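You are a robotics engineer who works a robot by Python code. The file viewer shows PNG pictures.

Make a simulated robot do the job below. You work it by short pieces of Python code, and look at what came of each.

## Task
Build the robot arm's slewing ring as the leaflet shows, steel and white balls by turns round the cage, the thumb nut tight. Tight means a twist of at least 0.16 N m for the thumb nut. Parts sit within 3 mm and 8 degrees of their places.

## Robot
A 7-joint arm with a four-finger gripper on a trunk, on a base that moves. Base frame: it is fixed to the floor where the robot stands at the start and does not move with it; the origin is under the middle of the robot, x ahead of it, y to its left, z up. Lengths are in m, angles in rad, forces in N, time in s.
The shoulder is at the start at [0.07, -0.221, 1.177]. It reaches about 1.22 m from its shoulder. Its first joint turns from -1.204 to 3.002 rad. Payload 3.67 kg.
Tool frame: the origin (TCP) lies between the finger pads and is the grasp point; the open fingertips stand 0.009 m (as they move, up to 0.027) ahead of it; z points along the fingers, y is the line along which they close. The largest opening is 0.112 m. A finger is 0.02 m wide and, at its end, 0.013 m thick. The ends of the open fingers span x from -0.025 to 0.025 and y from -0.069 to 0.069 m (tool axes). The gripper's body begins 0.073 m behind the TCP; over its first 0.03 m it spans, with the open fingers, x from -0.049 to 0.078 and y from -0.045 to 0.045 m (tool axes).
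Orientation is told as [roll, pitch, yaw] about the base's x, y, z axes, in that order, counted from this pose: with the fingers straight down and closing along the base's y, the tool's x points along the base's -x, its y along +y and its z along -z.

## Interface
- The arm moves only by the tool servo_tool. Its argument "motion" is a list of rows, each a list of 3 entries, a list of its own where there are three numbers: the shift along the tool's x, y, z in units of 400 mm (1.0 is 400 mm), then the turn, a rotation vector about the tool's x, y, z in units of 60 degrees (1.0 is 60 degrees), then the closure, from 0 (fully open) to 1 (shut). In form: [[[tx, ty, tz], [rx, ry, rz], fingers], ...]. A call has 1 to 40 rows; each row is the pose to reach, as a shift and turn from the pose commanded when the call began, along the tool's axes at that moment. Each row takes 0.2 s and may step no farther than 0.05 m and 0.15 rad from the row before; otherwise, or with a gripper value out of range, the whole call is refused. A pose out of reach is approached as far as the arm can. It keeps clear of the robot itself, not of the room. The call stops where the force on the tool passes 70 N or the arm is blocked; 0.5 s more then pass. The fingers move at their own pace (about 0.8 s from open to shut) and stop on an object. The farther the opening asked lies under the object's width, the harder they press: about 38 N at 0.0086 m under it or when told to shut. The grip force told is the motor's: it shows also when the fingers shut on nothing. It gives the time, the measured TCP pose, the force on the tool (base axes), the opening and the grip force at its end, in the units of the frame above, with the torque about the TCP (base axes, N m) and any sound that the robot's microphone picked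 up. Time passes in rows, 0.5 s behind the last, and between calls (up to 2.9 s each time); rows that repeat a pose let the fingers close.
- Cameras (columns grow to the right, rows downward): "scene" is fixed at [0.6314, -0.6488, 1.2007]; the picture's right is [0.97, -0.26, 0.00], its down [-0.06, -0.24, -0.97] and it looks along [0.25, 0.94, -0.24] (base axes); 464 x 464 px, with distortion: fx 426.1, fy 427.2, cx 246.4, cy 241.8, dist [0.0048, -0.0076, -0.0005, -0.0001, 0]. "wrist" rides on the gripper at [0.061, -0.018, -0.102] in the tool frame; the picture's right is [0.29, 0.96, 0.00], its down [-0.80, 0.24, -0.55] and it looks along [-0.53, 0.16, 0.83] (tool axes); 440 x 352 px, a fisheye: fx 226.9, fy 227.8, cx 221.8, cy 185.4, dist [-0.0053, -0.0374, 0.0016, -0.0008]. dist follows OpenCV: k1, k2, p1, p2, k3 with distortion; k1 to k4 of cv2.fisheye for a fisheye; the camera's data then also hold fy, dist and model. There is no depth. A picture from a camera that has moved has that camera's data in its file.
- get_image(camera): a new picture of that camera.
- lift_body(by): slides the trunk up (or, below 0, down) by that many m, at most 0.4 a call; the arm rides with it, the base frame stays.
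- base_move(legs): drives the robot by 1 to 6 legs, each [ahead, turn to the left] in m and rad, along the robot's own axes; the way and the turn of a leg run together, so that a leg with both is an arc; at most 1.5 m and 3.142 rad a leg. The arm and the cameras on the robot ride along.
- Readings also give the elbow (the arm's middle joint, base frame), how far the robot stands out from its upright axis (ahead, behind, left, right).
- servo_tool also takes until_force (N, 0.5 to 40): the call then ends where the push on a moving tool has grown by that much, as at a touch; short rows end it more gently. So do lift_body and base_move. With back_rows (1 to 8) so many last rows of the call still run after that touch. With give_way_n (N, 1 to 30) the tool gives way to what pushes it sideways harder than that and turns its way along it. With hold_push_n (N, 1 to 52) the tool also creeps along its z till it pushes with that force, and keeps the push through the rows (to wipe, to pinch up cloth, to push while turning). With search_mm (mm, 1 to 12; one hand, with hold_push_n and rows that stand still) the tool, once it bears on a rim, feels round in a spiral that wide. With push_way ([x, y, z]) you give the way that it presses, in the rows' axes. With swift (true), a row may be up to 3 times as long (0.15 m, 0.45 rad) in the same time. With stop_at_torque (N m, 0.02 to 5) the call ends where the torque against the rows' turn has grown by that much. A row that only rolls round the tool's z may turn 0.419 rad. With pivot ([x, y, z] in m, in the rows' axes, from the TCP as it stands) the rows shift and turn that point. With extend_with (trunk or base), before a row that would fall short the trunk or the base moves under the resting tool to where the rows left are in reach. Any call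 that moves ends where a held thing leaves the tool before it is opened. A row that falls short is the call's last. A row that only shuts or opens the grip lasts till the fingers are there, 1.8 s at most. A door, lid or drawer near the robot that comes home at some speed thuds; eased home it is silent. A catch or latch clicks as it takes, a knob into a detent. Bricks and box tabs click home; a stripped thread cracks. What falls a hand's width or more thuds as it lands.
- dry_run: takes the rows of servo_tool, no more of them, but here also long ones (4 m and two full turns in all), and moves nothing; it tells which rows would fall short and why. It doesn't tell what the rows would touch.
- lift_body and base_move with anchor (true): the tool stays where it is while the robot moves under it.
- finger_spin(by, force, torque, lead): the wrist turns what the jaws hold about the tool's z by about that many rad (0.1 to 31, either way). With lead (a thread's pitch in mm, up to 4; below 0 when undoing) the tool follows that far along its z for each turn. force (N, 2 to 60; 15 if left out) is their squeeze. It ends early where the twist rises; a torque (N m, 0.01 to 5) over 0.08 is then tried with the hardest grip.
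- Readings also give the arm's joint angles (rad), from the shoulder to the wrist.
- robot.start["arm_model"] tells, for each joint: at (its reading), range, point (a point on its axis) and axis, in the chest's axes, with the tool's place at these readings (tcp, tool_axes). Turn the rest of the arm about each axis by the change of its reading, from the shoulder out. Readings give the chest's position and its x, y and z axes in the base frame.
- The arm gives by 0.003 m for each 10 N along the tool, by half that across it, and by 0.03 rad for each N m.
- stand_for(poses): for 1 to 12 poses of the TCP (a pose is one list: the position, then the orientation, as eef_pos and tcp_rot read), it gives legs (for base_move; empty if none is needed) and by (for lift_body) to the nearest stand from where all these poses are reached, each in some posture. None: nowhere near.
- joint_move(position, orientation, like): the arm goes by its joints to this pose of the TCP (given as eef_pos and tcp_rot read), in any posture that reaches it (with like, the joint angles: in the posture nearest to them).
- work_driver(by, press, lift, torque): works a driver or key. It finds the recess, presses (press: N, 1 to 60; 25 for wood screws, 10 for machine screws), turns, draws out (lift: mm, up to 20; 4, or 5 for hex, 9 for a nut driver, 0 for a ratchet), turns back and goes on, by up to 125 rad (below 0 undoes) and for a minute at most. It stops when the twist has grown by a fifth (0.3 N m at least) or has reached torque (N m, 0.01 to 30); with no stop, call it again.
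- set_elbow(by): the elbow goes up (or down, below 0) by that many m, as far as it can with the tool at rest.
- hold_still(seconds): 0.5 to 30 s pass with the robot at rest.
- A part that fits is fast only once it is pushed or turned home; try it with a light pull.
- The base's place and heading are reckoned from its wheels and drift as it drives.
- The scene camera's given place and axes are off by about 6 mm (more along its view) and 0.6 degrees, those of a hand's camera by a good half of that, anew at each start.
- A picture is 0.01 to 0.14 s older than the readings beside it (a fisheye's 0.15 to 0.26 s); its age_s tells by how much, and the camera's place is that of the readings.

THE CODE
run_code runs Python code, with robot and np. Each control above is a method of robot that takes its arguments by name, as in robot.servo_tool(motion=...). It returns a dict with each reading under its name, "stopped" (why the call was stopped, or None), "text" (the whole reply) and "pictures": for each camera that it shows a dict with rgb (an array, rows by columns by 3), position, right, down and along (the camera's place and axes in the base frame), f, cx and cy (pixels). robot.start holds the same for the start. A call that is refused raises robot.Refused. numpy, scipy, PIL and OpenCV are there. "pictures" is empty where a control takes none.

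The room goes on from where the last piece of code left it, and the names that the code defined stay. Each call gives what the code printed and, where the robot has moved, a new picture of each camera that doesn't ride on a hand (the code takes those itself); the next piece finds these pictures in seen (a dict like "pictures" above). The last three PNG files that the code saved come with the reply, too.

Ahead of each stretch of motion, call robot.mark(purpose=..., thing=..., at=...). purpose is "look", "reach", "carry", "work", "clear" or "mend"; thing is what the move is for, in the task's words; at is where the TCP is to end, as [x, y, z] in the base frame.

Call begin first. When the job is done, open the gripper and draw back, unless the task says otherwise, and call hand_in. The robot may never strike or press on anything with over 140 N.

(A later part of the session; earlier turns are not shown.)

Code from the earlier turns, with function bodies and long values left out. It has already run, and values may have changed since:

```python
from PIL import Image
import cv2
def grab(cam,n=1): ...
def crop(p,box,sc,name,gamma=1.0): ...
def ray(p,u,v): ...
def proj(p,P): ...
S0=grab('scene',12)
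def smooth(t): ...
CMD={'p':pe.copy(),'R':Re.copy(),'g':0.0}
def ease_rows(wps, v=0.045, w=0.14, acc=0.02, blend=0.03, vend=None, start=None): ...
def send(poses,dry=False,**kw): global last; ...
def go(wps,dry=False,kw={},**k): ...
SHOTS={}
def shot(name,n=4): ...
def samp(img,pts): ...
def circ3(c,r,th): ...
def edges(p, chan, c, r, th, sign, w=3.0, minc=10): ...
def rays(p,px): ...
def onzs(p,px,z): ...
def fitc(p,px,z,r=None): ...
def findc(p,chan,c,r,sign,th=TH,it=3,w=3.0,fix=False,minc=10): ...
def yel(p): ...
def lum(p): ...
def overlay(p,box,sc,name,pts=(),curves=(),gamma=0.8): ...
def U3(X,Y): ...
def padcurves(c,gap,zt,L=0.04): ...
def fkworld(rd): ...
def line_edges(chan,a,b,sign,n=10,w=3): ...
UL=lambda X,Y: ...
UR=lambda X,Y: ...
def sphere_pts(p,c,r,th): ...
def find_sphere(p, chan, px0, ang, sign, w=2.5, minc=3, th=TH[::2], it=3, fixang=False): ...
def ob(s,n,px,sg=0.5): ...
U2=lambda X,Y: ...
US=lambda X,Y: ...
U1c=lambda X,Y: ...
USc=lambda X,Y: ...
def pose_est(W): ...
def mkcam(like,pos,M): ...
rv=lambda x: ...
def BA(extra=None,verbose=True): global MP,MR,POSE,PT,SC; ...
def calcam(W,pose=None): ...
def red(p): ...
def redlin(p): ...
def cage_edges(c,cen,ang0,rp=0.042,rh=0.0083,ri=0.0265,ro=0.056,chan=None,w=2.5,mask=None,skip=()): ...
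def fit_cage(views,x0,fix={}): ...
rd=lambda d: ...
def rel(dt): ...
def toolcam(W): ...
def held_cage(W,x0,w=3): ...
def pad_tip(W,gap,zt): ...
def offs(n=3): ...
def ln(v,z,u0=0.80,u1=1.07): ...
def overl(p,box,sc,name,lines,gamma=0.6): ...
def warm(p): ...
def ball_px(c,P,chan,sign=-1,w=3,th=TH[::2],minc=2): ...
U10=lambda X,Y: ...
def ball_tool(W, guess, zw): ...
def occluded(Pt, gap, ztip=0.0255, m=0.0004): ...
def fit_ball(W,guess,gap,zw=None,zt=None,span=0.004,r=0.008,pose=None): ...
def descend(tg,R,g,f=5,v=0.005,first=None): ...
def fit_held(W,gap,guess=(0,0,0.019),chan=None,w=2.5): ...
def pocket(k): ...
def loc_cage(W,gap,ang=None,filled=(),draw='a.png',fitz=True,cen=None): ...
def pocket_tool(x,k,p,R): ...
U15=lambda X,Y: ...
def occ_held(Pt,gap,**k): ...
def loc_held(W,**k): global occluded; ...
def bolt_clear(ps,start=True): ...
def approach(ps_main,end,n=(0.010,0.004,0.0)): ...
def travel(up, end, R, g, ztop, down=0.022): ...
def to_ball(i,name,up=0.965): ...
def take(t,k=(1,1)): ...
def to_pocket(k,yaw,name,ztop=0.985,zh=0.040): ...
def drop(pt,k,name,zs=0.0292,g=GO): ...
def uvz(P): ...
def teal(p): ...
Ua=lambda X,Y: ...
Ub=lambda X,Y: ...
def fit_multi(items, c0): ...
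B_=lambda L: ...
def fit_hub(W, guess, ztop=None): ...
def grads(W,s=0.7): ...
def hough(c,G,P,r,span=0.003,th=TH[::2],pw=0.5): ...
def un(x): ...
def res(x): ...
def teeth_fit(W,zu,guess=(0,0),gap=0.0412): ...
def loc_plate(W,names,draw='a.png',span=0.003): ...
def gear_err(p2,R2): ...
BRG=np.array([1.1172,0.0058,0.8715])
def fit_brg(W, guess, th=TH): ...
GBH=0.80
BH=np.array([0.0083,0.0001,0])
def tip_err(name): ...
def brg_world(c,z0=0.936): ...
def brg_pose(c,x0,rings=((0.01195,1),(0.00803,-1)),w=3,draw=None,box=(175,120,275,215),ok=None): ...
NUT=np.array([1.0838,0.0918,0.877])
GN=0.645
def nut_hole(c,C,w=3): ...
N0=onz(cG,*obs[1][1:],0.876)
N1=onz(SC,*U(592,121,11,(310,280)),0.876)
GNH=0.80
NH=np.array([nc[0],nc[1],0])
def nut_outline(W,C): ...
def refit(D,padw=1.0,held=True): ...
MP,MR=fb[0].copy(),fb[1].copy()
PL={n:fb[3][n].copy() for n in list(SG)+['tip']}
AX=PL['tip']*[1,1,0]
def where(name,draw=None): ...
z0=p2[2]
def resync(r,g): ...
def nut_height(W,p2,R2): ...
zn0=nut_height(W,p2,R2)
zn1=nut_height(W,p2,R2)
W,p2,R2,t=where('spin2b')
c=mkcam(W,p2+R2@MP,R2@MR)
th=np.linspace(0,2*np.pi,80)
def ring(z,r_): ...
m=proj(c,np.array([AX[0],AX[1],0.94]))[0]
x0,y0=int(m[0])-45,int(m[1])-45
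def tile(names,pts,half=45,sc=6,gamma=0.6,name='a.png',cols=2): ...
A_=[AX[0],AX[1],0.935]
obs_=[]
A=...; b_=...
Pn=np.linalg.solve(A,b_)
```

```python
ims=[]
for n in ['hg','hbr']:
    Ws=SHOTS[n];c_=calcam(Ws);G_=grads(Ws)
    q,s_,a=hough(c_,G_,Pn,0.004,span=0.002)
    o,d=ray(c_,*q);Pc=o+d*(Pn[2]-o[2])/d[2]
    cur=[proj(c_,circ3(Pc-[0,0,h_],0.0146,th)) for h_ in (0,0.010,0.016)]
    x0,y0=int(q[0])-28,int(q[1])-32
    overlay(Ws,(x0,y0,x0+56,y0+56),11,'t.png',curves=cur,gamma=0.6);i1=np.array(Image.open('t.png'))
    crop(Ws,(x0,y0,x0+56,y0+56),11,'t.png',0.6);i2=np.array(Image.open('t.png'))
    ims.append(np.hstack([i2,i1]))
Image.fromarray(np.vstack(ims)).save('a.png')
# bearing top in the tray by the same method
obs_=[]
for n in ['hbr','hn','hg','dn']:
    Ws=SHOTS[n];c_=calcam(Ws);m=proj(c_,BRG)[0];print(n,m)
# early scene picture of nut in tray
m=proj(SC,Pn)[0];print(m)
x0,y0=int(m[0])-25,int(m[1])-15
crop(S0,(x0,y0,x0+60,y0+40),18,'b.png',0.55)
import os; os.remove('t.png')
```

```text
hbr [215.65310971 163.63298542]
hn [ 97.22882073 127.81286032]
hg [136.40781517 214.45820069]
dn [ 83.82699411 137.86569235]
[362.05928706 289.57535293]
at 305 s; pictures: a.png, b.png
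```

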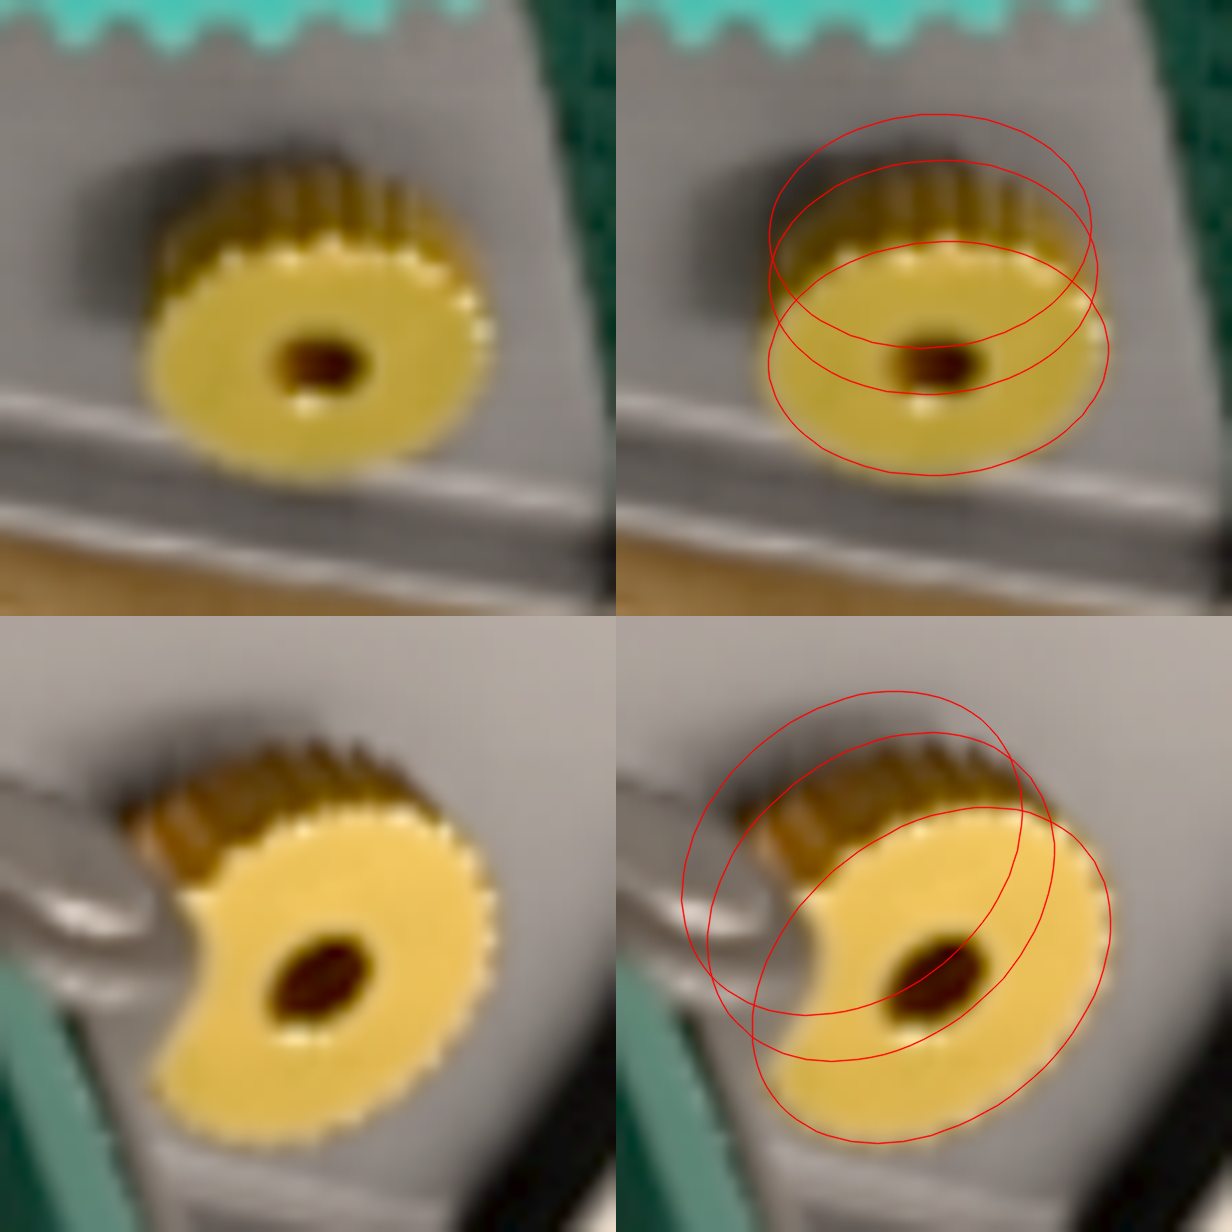

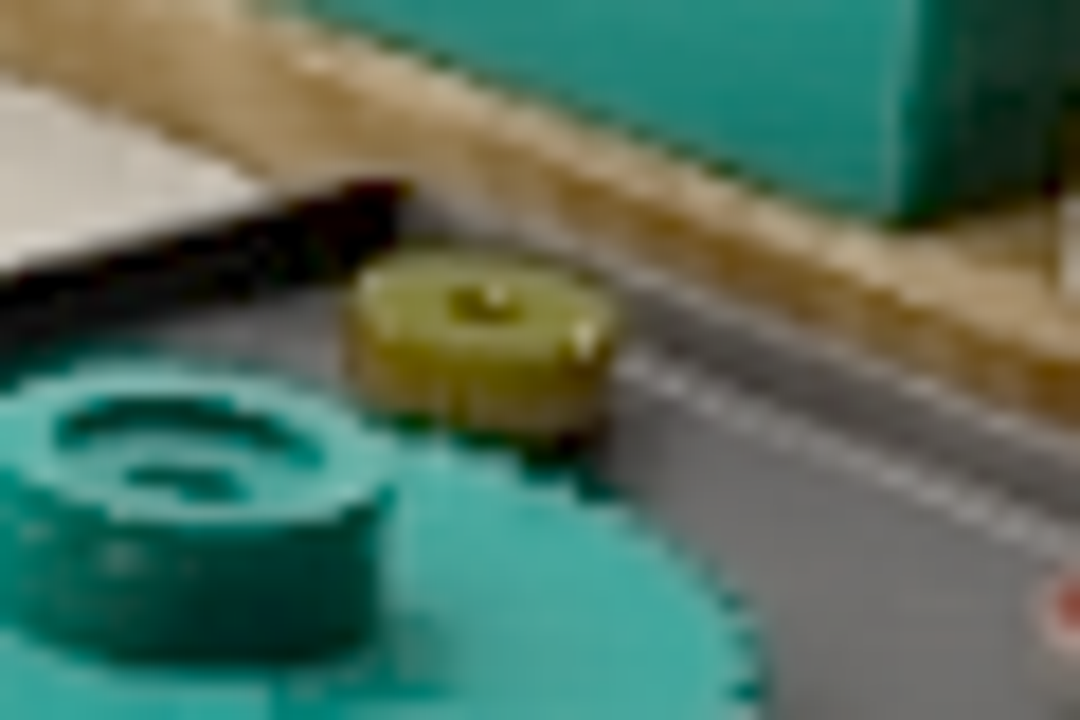

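```python
p_=CMD['p'].copy();R_=CMD['R'].copy()
end_=p_+np.array([0.0,-0.11,0.125])
robot.mark(purpose='clear',thing='thumb nut',at=[float(x) for x in end_])
r=go([(p_+[0,0,0.06],R_,0.35),(end_,R_,0.0)])
print(r['text'] if isinstance(r,dict) else r)
Wf=shot('final',10);cf=calcam(Wf)
m=proj(cf,np.array([AX[0],AX[1],0.92]))[0];print(m)
x0=int(np.clip(m[0]-65,0,310));y0=int(np.clip(m[1]-65,0,222))
crop(Wf,(x0,y0,x0+130,y0+130),9,'a.png',0.75)
crop(grab('scene',12),(135,210,200,270),18,'b.png',0.55)
```

```text
time: 306.9
eef_pos: [0.7132, 0.3743, 1.0874]
tcp_rot: [0.004, 0.011, 2.737]
wrist_force: [-0.5, -0.1, 0.8]
ft_torque: [0.0, -0.01, -0.01]
finger_gap: 0.1119
gripper_force: 0.1
joint angles: [2.218, 0.26, 1.199, 2.016, -1.052, -1.189, -0.812]
elbow: [0.8365, -0.058, 1.4735]
joints allow a turn about the tool's z of: [4.014, -2.269]
trunk travel left (down, up): [-0.626, 0.214]
robot x, y, heading: [0.2664, 0.0545, 0.389]
stands out: [0.617, 0.28, 0.3, 0.405]
chest position: [0.2649, 0.0538, 1.179]
chest axes: [[0.9239, 0.3826, -0.0002], [-0.3826, 0.9239, 0.0003], [0.0003, -0.0002, 1.0]]
final cmd [0.7118 0.3743 1.0882] [1.300e-03 9.700e-03 2.735e+00] | read [0.7132, 0.3743, 1.0874] [0.004, 0.011, 2.737] | cam [0.7135 0.3737 1.0876] [0.0031 0.0101 2.7356]
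[133.62571689 121.07984657]
at 307 s; pictures: scene, a.png, b.png
```

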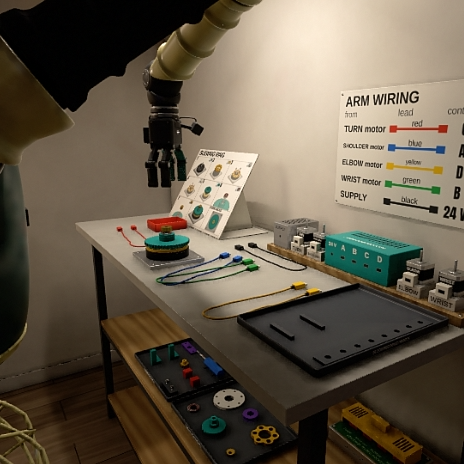

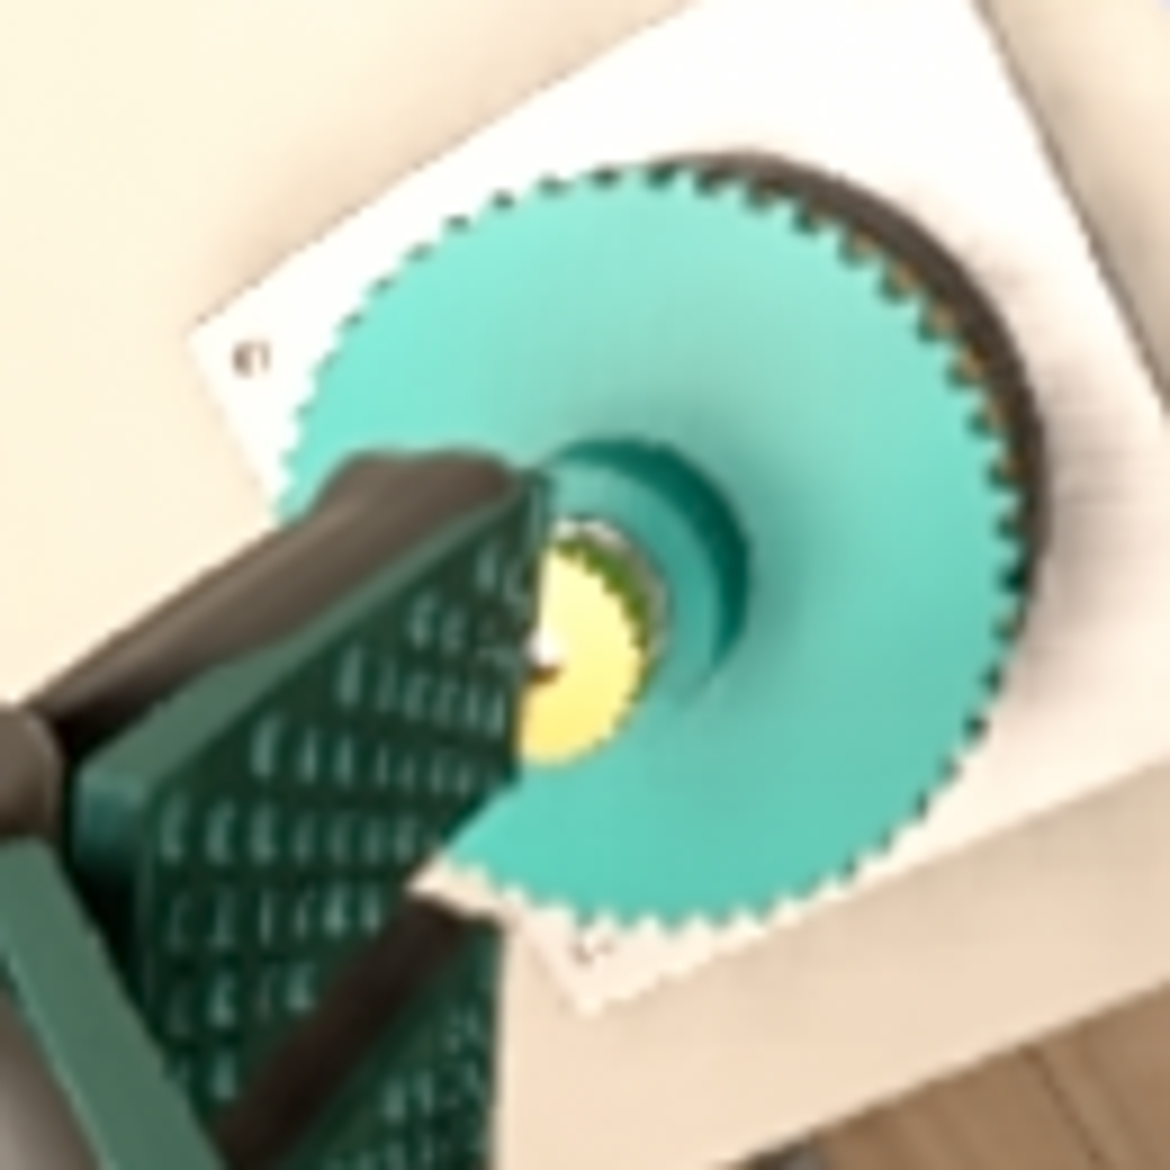

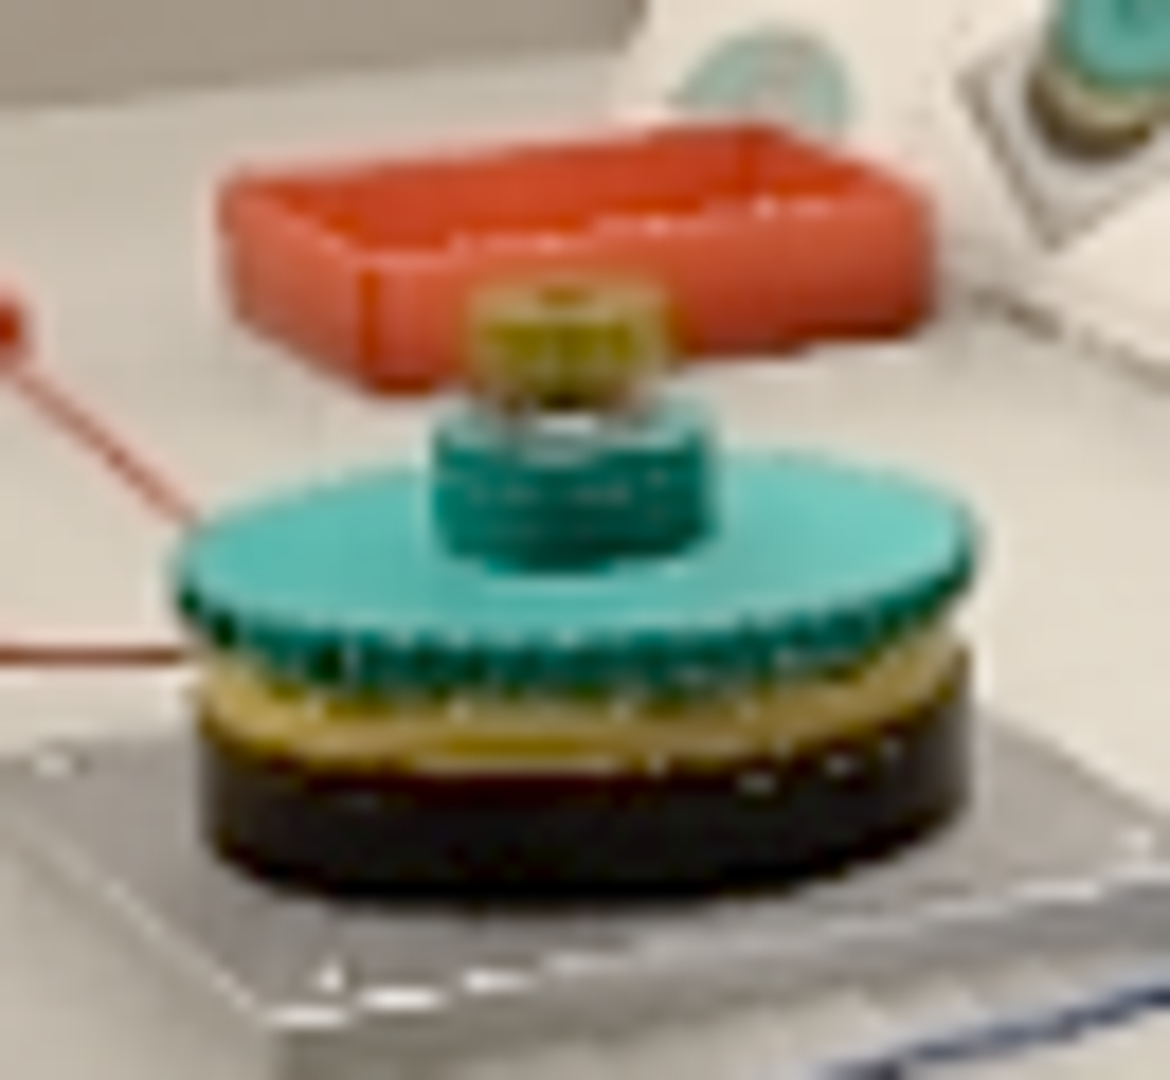

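```python
Sf=grab('scene',8)
def cr(p): return np.array(Image.fromarray((255*(p['rgb'][140:420,70:464]/255.)**0.7).astype(np.uint8)).resize((394*3,280*3),Image.BICUBIC))
Image.fromarray(np.vstack([cr(S0),cr(Sf)])).save('a.png')
```

```text
at 307 s; pictures: a.png
```

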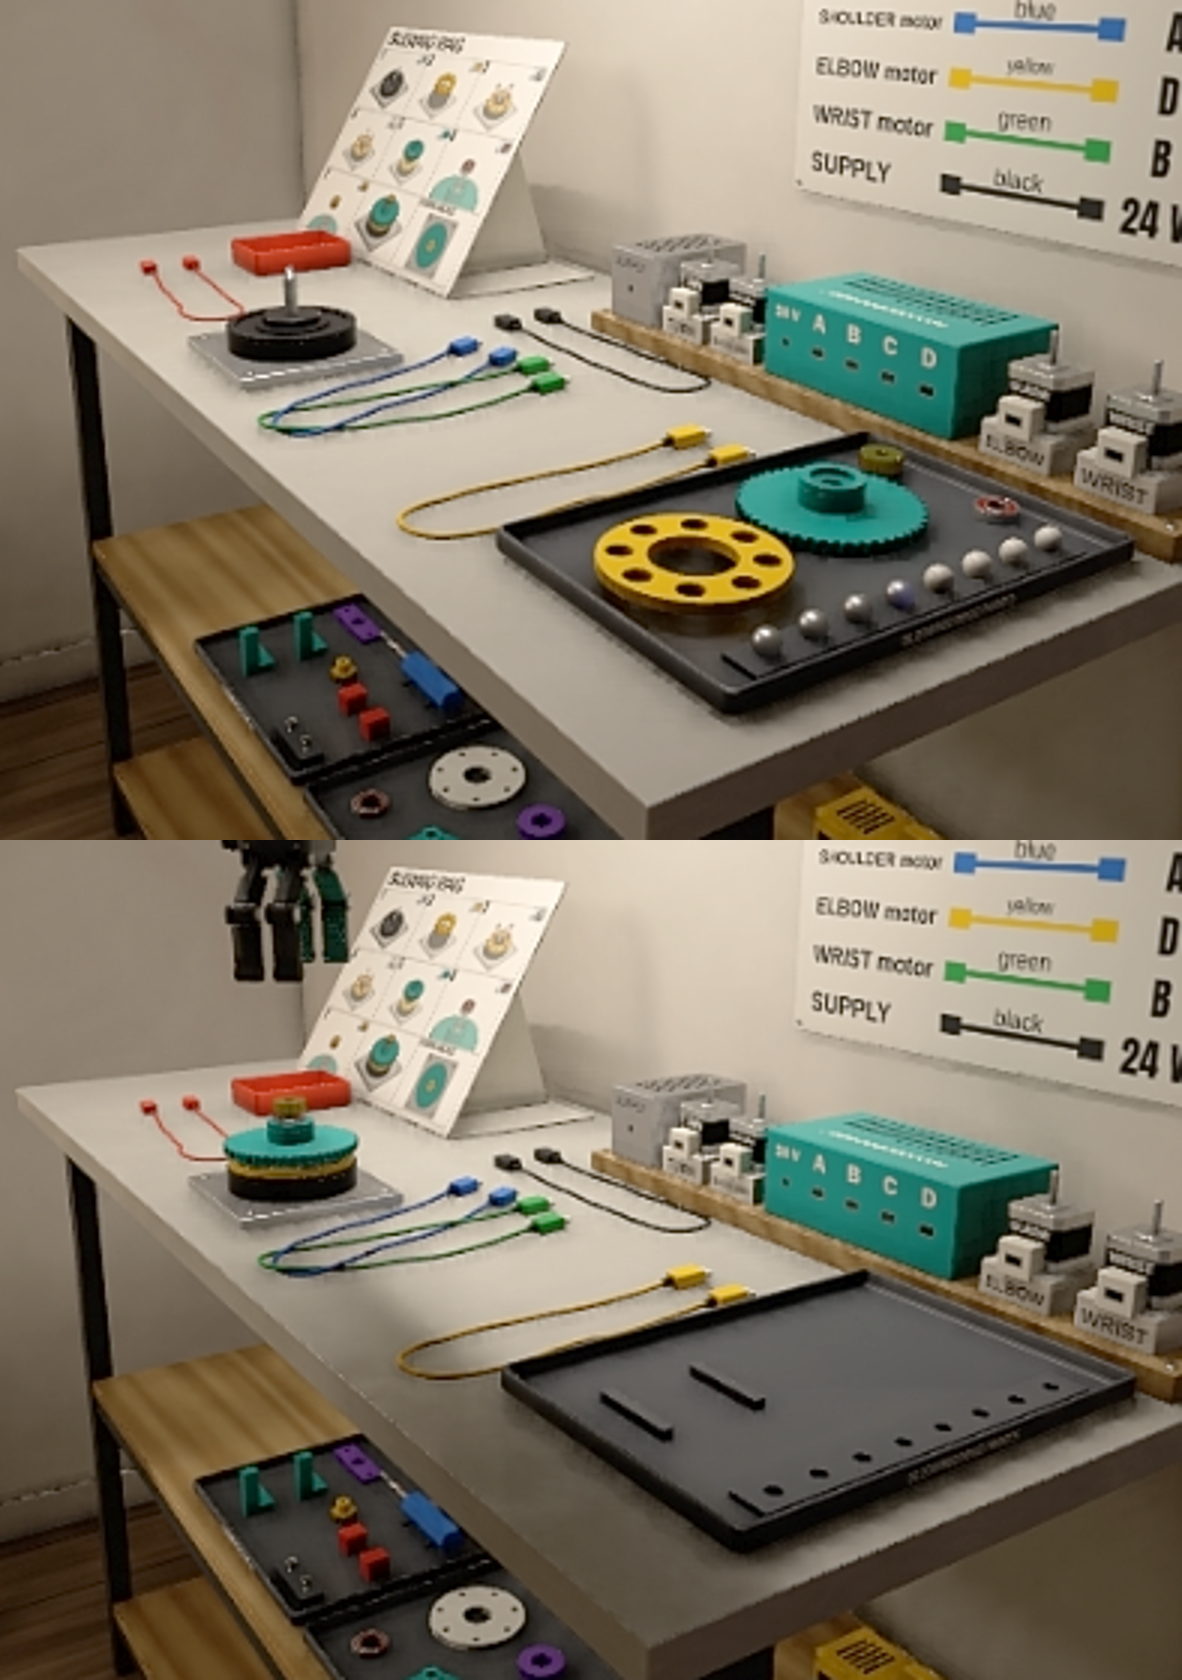

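Request:
hand_in()

```text
Handed in.
```

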